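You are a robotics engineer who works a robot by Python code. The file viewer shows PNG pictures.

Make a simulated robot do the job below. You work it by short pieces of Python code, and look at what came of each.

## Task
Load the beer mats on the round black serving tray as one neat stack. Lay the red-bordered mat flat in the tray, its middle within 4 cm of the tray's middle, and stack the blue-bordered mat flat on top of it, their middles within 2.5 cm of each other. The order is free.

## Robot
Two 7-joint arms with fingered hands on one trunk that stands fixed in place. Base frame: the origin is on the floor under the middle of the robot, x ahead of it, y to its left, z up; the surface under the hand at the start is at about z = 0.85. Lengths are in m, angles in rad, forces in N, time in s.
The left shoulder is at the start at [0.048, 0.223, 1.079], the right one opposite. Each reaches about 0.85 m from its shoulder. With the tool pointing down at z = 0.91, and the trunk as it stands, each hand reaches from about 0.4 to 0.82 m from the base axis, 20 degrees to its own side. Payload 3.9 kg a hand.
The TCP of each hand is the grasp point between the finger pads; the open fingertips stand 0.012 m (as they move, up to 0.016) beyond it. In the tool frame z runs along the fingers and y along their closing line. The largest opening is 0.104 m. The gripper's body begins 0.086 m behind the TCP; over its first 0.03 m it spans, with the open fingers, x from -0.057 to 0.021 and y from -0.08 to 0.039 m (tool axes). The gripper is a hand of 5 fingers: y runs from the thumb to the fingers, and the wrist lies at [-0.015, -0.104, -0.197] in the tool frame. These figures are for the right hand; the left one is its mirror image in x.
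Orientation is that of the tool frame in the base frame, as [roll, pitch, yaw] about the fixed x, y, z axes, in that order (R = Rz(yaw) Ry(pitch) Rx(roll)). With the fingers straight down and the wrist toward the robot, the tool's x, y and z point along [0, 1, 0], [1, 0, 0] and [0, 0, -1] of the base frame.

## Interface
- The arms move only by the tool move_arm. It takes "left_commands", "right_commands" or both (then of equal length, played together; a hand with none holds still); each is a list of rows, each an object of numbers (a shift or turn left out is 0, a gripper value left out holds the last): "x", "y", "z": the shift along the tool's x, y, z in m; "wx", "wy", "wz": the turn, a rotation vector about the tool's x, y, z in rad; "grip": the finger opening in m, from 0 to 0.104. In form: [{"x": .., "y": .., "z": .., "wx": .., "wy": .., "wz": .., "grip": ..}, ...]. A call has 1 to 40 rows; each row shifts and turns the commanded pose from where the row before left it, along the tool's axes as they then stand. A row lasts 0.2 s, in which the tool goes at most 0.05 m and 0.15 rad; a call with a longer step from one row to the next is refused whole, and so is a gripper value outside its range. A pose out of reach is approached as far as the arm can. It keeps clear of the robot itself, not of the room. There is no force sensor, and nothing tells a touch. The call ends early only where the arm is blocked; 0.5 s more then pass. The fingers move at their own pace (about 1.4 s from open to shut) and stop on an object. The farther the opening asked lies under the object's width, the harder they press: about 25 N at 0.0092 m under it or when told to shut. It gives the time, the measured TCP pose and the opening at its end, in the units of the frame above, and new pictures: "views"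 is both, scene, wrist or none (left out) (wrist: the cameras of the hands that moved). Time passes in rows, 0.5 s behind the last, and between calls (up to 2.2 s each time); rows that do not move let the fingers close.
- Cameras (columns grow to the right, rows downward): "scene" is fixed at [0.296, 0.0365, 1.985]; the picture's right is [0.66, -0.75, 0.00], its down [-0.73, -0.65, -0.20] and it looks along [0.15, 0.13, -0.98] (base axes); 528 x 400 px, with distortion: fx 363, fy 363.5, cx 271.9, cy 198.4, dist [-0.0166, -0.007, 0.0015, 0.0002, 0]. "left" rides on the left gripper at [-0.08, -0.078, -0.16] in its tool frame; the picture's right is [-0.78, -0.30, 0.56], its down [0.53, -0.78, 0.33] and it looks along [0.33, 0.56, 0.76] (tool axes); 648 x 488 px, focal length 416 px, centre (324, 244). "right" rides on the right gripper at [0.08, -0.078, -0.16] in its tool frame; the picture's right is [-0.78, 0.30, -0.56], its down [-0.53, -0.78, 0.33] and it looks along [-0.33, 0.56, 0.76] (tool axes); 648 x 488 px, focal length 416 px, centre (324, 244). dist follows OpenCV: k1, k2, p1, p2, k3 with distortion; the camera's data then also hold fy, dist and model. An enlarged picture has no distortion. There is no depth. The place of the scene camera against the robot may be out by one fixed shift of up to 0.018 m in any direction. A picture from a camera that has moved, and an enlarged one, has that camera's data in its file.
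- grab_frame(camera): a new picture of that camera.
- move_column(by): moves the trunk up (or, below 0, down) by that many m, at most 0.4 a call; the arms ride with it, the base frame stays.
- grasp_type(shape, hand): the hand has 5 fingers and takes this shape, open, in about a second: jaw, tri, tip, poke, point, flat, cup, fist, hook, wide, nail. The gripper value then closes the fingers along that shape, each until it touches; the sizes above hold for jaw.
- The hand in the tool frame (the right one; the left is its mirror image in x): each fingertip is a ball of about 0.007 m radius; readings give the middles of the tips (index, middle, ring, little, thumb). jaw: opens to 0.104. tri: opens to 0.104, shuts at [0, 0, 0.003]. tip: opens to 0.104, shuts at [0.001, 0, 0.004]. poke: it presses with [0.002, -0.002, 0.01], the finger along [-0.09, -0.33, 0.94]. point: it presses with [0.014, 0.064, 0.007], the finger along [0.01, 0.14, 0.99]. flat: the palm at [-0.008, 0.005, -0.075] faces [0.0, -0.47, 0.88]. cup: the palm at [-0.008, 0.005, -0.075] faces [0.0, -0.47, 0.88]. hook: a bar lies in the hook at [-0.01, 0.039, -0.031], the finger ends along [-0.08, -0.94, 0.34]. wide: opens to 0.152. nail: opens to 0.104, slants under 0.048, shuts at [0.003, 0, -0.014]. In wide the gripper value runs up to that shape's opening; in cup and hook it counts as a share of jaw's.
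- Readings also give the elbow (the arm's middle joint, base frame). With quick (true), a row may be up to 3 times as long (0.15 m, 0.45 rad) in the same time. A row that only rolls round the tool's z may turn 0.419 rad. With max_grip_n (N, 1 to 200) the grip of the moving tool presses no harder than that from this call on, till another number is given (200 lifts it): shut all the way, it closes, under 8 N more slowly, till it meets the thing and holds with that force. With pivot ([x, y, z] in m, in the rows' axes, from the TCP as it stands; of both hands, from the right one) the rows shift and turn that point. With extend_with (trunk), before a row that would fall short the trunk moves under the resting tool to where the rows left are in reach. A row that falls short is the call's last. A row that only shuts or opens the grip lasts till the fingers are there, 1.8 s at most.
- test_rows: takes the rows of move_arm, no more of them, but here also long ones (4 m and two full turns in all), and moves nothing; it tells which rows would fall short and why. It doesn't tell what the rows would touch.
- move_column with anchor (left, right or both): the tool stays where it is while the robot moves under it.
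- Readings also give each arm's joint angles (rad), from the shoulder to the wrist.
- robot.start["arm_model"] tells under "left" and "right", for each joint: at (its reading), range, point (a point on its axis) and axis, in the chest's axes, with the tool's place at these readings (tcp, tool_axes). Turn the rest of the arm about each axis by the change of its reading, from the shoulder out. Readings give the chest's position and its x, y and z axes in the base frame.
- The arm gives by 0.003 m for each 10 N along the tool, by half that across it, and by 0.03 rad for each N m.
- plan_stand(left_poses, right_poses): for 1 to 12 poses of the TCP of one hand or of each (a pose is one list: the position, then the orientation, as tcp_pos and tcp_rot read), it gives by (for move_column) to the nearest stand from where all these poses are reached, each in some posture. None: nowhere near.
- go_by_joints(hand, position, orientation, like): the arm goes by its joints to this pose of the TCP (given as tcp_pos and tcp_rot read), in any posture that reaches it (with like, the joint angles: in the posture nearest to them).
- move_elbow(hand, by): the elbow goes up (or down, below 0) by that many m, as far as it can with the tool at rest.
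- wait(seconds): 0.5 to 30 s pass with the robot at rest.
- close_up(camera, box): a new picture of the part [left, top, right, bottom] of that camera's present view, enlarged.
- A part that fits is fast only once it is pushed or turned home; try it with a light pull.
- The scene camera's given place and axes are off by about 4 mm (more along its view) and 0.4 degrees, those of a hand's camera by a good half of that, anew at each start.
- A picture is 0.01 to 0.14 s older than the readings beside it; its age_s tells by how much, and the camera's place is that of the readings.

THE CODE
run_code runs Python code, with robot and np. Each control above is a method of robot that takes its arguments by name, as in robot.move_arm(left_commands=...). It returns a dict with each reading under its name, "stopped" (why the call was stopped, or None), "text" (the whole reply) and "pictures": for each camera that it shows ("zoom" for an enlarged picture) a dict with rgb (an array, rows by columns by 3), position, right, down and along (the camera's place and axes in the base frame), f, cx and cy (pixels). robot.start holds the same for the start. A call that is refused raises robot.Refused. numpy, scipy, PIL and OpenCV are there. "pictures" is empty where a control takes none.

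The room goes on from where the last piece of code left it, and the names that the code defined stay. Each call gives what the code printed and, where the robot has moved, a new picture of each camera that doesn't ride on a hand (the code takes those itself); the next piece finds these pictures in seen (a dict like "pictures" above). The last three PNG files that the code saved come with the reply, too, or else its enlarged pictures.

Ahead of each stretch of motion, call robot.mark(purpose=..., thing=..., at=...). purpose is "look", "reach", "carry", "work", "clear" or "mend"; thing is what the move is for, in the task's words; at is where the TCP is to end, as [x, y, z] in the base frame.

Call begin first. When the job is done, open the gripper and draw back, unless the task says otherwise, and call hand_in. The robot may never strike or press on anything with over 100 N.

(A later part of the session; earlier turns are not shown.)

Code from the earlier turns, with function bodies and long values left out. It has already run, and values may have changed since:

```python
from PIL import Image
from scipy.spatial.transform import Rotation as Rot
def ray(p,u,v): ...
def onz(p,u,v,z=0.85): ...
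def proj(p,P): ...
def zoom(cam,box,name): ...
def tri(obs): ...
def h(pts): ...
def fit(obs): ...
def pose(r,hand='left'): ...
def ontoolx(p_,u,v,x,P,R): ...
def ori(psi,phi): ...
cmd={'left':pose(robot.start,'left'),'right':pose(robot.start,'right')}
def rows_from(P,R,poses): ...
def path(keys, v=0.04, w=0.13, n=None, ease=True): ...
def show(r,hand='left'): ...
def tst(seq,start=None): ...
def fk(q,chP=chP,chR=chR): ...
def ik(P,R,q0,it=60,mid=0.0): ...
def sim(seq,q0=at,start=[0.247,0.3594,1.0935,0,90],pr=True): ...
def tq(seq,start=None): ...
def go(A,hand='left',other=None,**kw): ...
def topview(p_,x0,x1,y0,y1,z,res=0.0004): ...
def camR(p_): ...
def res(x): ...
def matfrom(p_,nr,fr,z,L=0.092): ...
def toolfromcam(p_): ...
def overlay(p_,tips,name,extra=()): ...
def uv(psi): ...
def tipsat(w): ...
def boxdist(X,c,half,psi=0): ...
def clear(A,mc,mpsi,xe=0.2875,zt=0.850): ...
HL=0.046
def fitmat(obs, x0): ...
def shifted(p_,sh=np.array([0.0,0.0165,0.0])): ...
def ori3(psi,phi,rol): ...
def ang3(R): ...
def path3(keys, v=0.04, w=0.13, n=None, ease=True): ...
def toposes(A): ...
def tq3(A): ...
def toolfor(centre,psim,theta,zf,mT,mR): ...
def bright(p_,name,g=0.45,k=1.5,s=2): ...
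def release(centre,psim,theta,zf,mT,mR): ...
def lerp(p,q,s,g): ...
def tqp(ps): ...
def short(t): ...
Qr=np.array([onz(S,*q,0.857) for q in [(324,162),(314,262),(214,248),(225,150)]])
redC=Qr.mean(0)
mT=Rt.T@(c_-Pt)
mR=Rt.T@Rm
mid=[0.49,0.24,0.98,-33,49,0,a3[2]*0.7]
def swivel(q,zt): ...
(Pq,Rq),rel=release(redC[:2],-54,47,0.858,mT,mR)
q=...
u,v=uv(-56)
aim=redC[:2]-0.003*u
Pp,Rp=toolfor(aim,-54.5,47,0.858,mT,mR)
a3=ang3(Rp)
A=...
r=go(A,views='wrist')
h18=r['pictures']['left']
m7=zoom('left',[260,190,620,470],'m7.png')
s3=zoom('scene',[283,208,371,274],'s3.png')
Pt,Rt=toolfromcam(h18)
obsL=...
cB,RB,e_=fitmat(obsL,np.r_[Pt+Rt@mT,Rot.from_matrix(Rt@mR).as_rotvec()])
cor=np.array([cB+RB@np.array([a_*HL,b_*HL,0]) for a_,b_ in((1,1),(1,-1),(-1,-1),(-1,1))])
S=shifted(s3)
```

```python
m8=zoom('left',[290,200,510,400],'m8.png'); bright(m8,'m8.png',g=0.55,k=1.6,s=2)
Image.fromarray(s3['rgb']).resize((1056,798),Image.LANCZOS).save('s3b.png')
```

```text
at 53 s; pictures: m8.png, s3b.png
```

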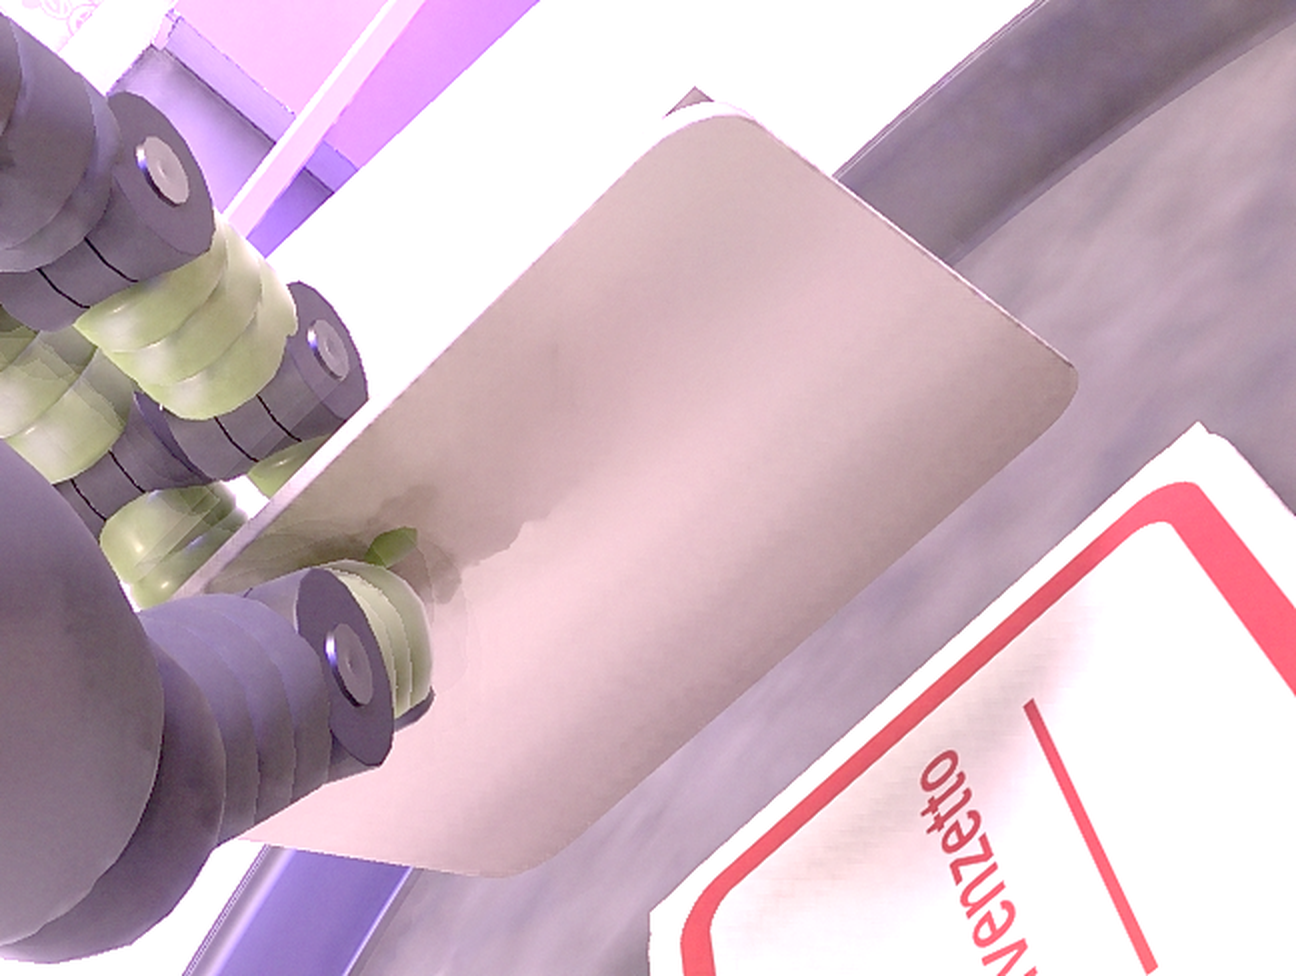

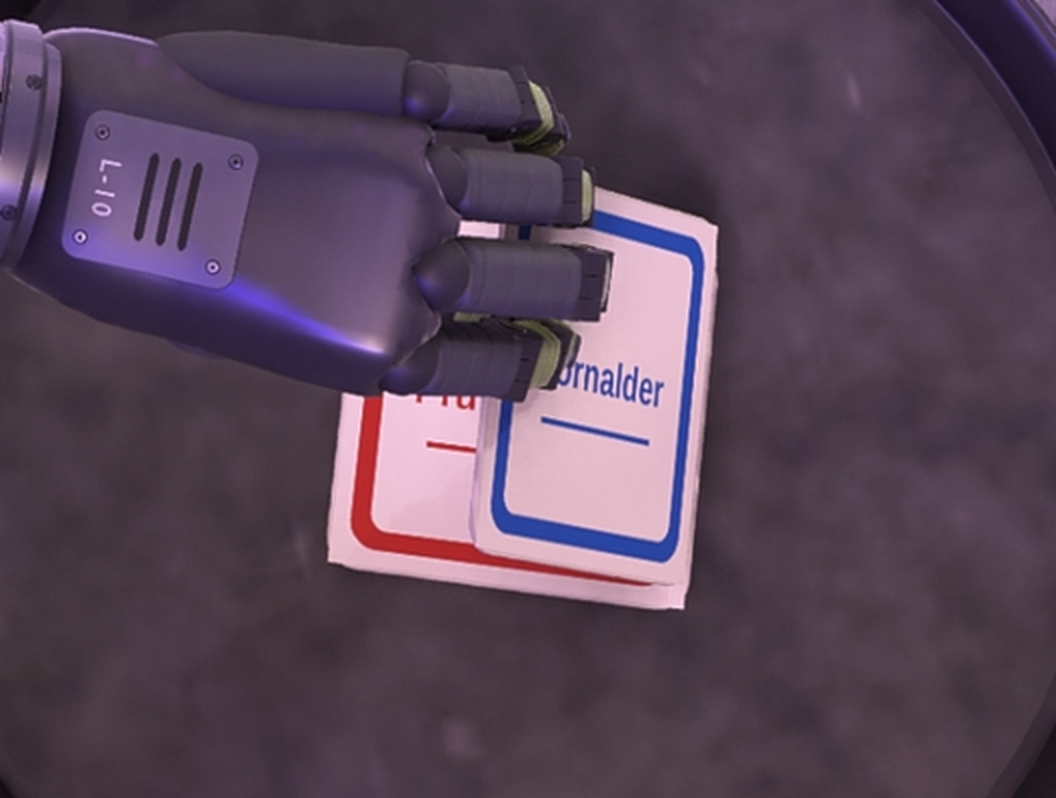

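```python
HL=0.0465
obsL=[(m8,'near',h([(215,575),(400,397),(640,162)]),-0.001),(m8,'right',h([(780,142),(920,250),(1060,360)]),-0.001),(m8,'far',h([(1050,424),(800,643),(560,850)]),-0.001),(m8,'left',h([(250,840),(350,857),(460,874)]),-0.001)]
cB,RB,e_=fitmat(obsL,np.r_[Pt+Rt@mT,Rot.from_matrix(Rt@mR).as_rotvec()]); print(cB,np.degrees(Rot.from_matrix(RB).as_euler('xyz')),e_,Rt.T@(cB-Pt))
cor=np.array([cB+RB@np.array([a_*HL,b_*HL,0]) for a_,b_ in((1,1),(1,-1),(-1,-1),(-1,1))]); print(cor)
rl=[onz(m7,*q_,0.8565) for q_ in[(254,343),(452,168)]]; u,v=uv(-56)
d=(cor[0]+cor[1]-rl[0]-rl[1])/2; print('hand cam: blue far edge - red far edge (u,v,z)',d[:2]@u,d[:2]@v,d[2])
bs_=[onz(S,*h([(719,226)])[0],cor[0,2]),onz(S,*h([(688,588)])[0],cor[1,2])]; rs_=[Qr[0],onz(S,*h([(684,610)])[0],0.857)]
d=(bs_[0]+bs_[1]-rs_[0]-rs_[1])/2; print('scene',d[:2]@u,d[:2]@v,np.degrees(np.arctan2(*(bs_[0]-bs_[1])[[1,0]]))-90,np.degrees(np.arctan2(*(rs_[0]-rs_[1])[[1,0]]))-90)
```

```text
[ 0.4889 -0.0212  0.9077] [  2.782   47.1722 -52.9728] 0.00014996822947837036 [-0.0159  0.0011  0.0302]
[[ 0.546  -0.0198  0.8751]
 [ 0.4699 -0.0731  0.8721]
 [ 0.4318 -0.0226  0.9403]
 [ 0.5079  0.0307  0.9433]]
hand cam: blue far edge - red far edge (u,v,z) -0.006672047127631539 0.004472308416035368 0.017099961996810742
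scene -0.0034356505105379493 0.004352684838754048 -55.18924833387162 -56.709035942127024
at 53 s; pictures: none, as the robot has not moved
```

```python
Pc,Rc=cmd['left']; off=Pc-Pt
mT=Rc.T@(cB+off-Pc); mR=Rc.T@RB
foot=(cor[0]+cor[1])/2+off
newfoot=foot[:2]-0.0044*v+0.002*u; zf=foot[2]-0.0171
PS=-56.0
(Pq,Rq),rel=release(newfoot-HL*uv(PS)[0],PS,47,zf,mT,mR)
print(zf,Pq,ang3(Rq))
down=[lerp(cmd['left'],(Pq,Rq),s,0.0) for s in(0.3,0.7,0.93,1.0)]
t_=tqp(down+rel); print(t_)
q=np.array(r['left_joint angles'])
for p_ in down+rel:
    q,e_=ik(p_[0],p_[1],q); print(p_[0].round(4),fk(q)[2][3].round(3))
if t_.startswith('every'):
    robot.mark(purpose='carry',thing='blue-bordered mat',at=[float(x) for x in rel[-1][0]])
    r=go(down+rel,views='wrist')
    h19=r['pictures']['left']; bright(h19,'l.png',g=0.7,k=1.2,s=1)
    m7=zoom('left',[280,150,500,420],'m7.png')
    s3=zoom('scene',[283,208,371,274],'s3.png')
```

```text
thumb start 0.05609919420997408 0.05043359083000265 0.01456452452518222
0.8576474143896947 [0.4877 0.0004 0.9159] (np.float64(-50.9627000369594), np.float64(44.10359294623459), np.float64(14.715628660451896))
every row is in reach
[0.4879 0.0022 0.9276] [0.245 0.455 0.959]
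[0.4878 0.0012 0.9209] [0.245 0.455 0.957]
[0.4877 0.0006 0.9171] [0.245 0.455 0.957]
[0.4877 0.0004 0.9159] [0.245 0.455 0.957]
[ 0.4874 -0.001   0.9176] [0.248 0.453 0.96 ]
[0.4845 0.0004 0.9114] [0.256 0.453 0.973]
[0.4808 0.0036 0.9016] [0.265 0.451 0.987]
[0.4764 0.0087 0.892 ] [0.272 0.448 0.999]
[0.4708 0.0169 0.886 ] [0.274 0.449 1.007]
[0.4678 0.0214 0.885 ] [0.274 0.45  1.011]
left t 55.0 stopped None P [0.4679 0.0203 0.8858] err [ 0.0001 -0.0011  0.0008] rot err [ 0.0014  0.0002 -0.0032] w 0.0498
 tips [[-0.0056, 0.0324, 0.0043], [0.0106, 0.0317, 0.0039], [0.0269, 0.0323, -0.0003], [0.0415, 0.0344, -0.012], [-0.0005, -0.0331, 0.003]]
 joints [1.379, 0.824, -1.337, 2.093, 1.133, -0.681, 0.136] elbow [0.2757, 0.448, 1.0108] chest [0.0081, -0.0017, 1.0834]
at 55 s; pictures: scene, l.png, m7.png, s3.png
```

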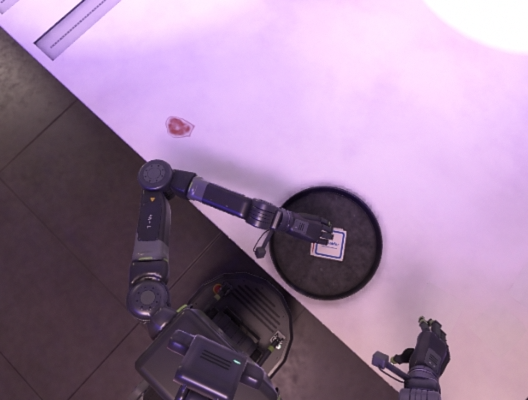

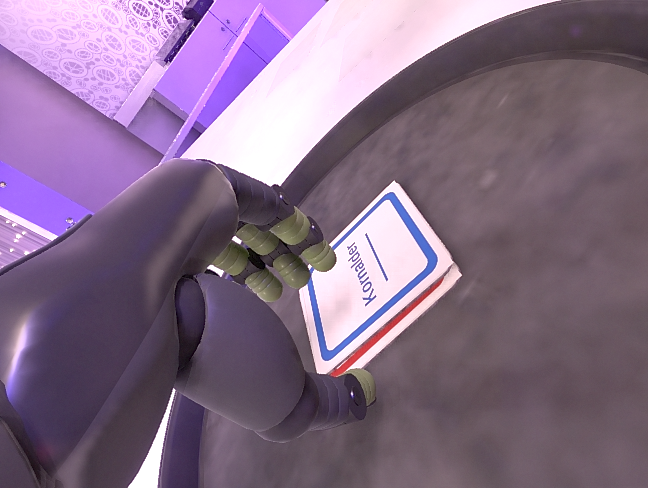

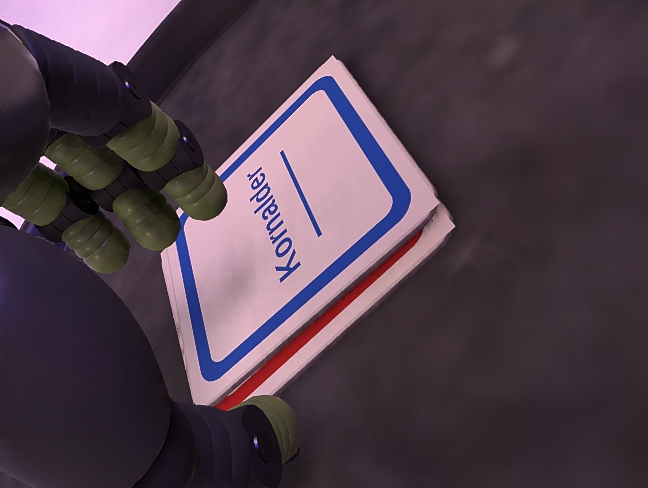

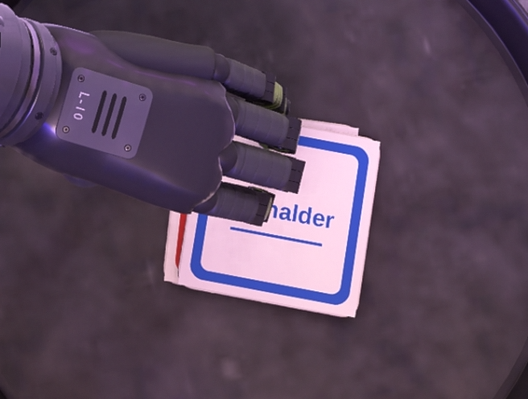

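```python
S=shifted(s3)
Qb=np.array([onz(S,*q_,0.86) for q_ in [(381,141),(355,318),(181,286)]]); bC=(Qb[0]+Qb[2])/2
print('blue',bC,np.linalg.norm(Qb[0]-Qb[1]),np.linalg.norm(Qb[2]-Qb[1]),np.degrees(np.arctan2(*(Qb[1]-Qb[2])[[1,0]])),'offset',(bC-redC)[:2],np.linalg.norm((bC-redC)[:2]))
print('red corners',onz(S,164,281,0.857),onz(S,359,128,0.857),Qr[2],Qr[0])
for zz in(0.858,0.86): print(matfrom(m7,(440,203),(333,55),zz),onz(m7,194,407,zz))
P=cmd['left'][0].copy(); a3=ang3(cmd['left'][1])
A=path3([[*P,a3[0],a3[1],0.05,a3[2]],[P[0]-0.004,P[1]+0.012,0.925,a3[0]+2,a3[1]+2,0.07,a3[2]-2],[0.45,0.13,0.99,-30,72,0.104,12],[0.43,0.30,1.04,-15,78,0.104,0]],v=0.045,w=0.13)
print(len(A),tq3(A)); q=np.array(r['left_joint angles'])
for p_ in toposes(A):
    q,e_=ik(p_[0],p_[1],q); print(p_[0].round(3),q.round(2),fk(q)[2][3].round(3))
```

```text
blue [ 0.4824 -0.0215  0.86  ] 0.09209351375677555 0.08986297373093131 -58.776027814009716 offset [ 0.0025 -0.0105] 0.010776899428307438
red corners [0.4161 0.0012 0.857 ] [ 0.5435 -0.0237  0.857 ] [0.4155 0.0018 0.857 ] [ 0.5449 -0.0237  0.857 ]
(array([ 0.488 , -0.0297,  0.858 ]), np.float64(-58.55008195136855), np.float64(0.09349909650589833)) [0.5054 0.0336 0.858 ]
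(array([ 0.4857, -0.0278,  0.86  ]), np.float64(-58.55008195136852), np.float64(0.09215378576480628)) [0.5028 0.0346 0.86  ]
10 every row is in reach
[0.467 0.024 0.899] [ 1.41  0.83 -1.32  2.1   1.16 -0.72  0.16] [0.275 0.45  1.015]
[0.463 0.036 0.929] [ 1.47  0.85 -1.28  2.14  1.19 -0.8   0.25] [0.273 0.455 1.031]
[0.458 0.065 0.956] [ 1.52  0.93 -1.24  2.21  1.19 -0.89  0.38] [0.258 0.472 1.046]
[0.454 0.099 0.976] [ 1.55  1.02 -1.2   2.27  1.19 -0.96  0.48] [0.235 0.491 1.058]
[0.449 0.136 0.992] [ 1.59  1.11 -1.16  2.3   1.23 -1.02  0.55] [0.209 0.508 1.068]
[0.444 0.174 1.008] [ 1.63  1.21 -1.13  2.32  1.28 -1.08  0.59] [0.181 0.522 1.077]
[0.44  0.214 1.021] [ 1.66  1.3  -1.1   2.31  1.35 -1.13  0.6 ] [0.153 0.533 1.083]
[0.435 0.255 1.032] [ 1.69  1.38 -1.07  2.29  1.4  -1.19  0.59] [0.126 0.541 1.087]
[0.432 0.285 1.038] [ 1.7   1.44 -1.06  2.26  1.44 -1.22  0.58] [0.107 0.545 1.088]
[0.43 0.3  1.04] [ 1.7   1.47 -1.06  2.25  1.46 -1.24  0.57] [0.098 0.546 1.089]
at 55 s; pictures: scene
```

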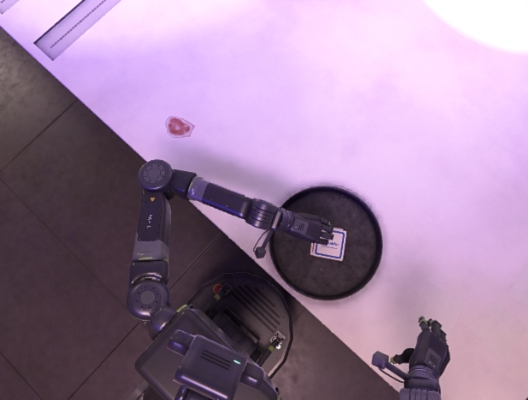

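```python
robot.mark(purpose='clear',thing='blue-bordered mat',at=[0.43,0.30,1.04])
r=go(A,views='wrist')
s3=zoom('scene',[250,180,400,300],'s3.png'); s4=zoom('scene',[283,208,371,274],'s4.png')
Image.fromarray(r['pictures']['left']['rgb']).save('l.png')
```

```text
left t 57.9 stopped None P [0.4306 0.3002 1.042 ] err [0.0006 0.0002 0.002 ] rot err [-0.0011 -0.0038  0.0033] w 0.0973
 tips [[-0.0068, 0.0579, 0.0028], [0.0112, 0.0592, 0.0038], [0.0282, 0.0599, 0.0012], [0.0427, 0.0572, -0.0189], [-0.0001, -0.0602, 0.001]]
 joints [1.662, 1.459, -1.007, 2.241, 1.456, -1.246, 0.569] elbow [0.0997, 0.5469, 1.0884] chest [0.0076, -0.0, 1.084]
at 58 s; pictures: scene, s3.png, s4.png, l.png
```

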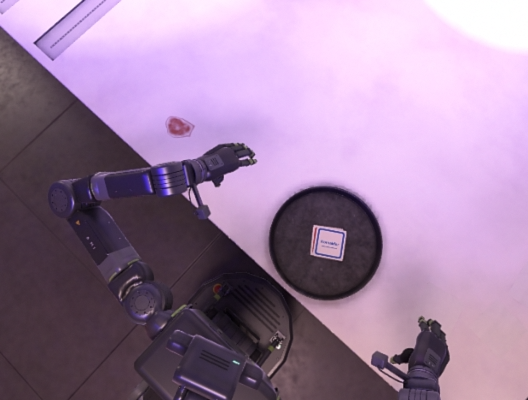

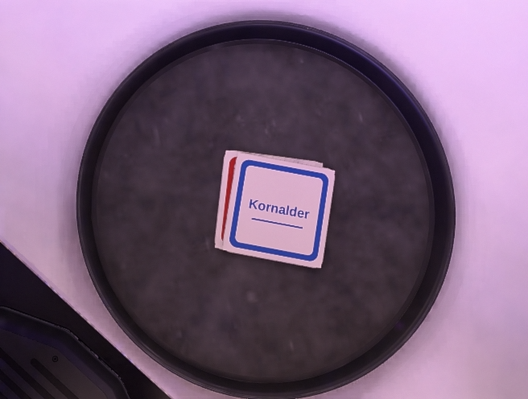

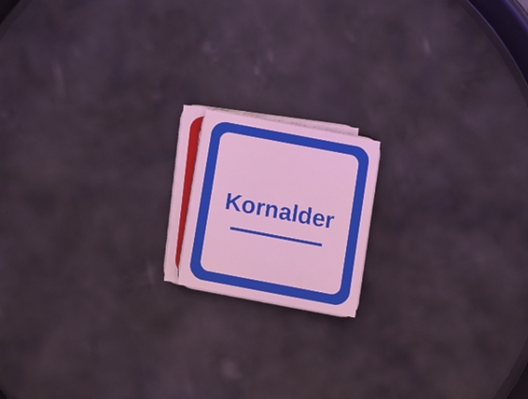

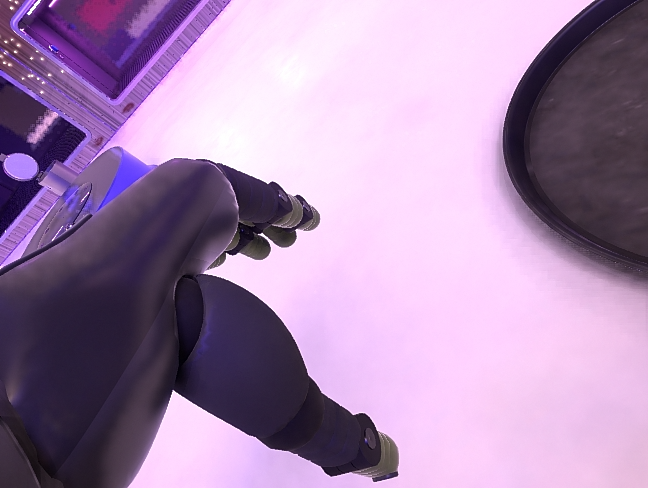

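```python
S4=shifted(s4); S3=shifted(s3)
Qb=np.array([onz(S4,*q_,0.86) for q_ in [(381,141),(355,318),(179,286),(206,110)]]); bC=Qb.mean(0)
rC=(onz(S4,359,128,0.857)+onz(S4,164,281,0.857))/2
Pq_=np.array([onz(S3,*q_,0.877) for q_ in [(77,205),(266,20),(456,210),(266,398),(133,75),(400,76),(400,343)]])
A_=np.c_[2*Pq_[:,:2],np.ones(len(Pq_))]; s=np.linalg.lstsq(A_,(Pq_[:,:2]**2).sum(1),rcond=None)[0]
print('tray',s[:2],'red',rC,'blue',bC,'red-tray',np.linalg.norm(rC[:2]-s[:2]),'blue-red',np.linalg.norm((bC-rC)[:2]),[round(np.linalg.norm(Qb[i]-Qb[(i+1)%4]),4) for i in range(4)])
```

```text
tray [ 0.4771 -0.0069] red [ 0.4798 -0.0112  0.857 ] blue [ 0.4819 -0.021   0.86  ] red-tray 0.005096792800820528 blue-red 0.009983859366027439 [np.float64(0.0921), np.float64(0.0909), np.float64(0.0919), np.float64(0.0918)]
at 58 s; pictures: none, as the robot has not moved
```

Request:
hand_in()

```text
Handed in.
```

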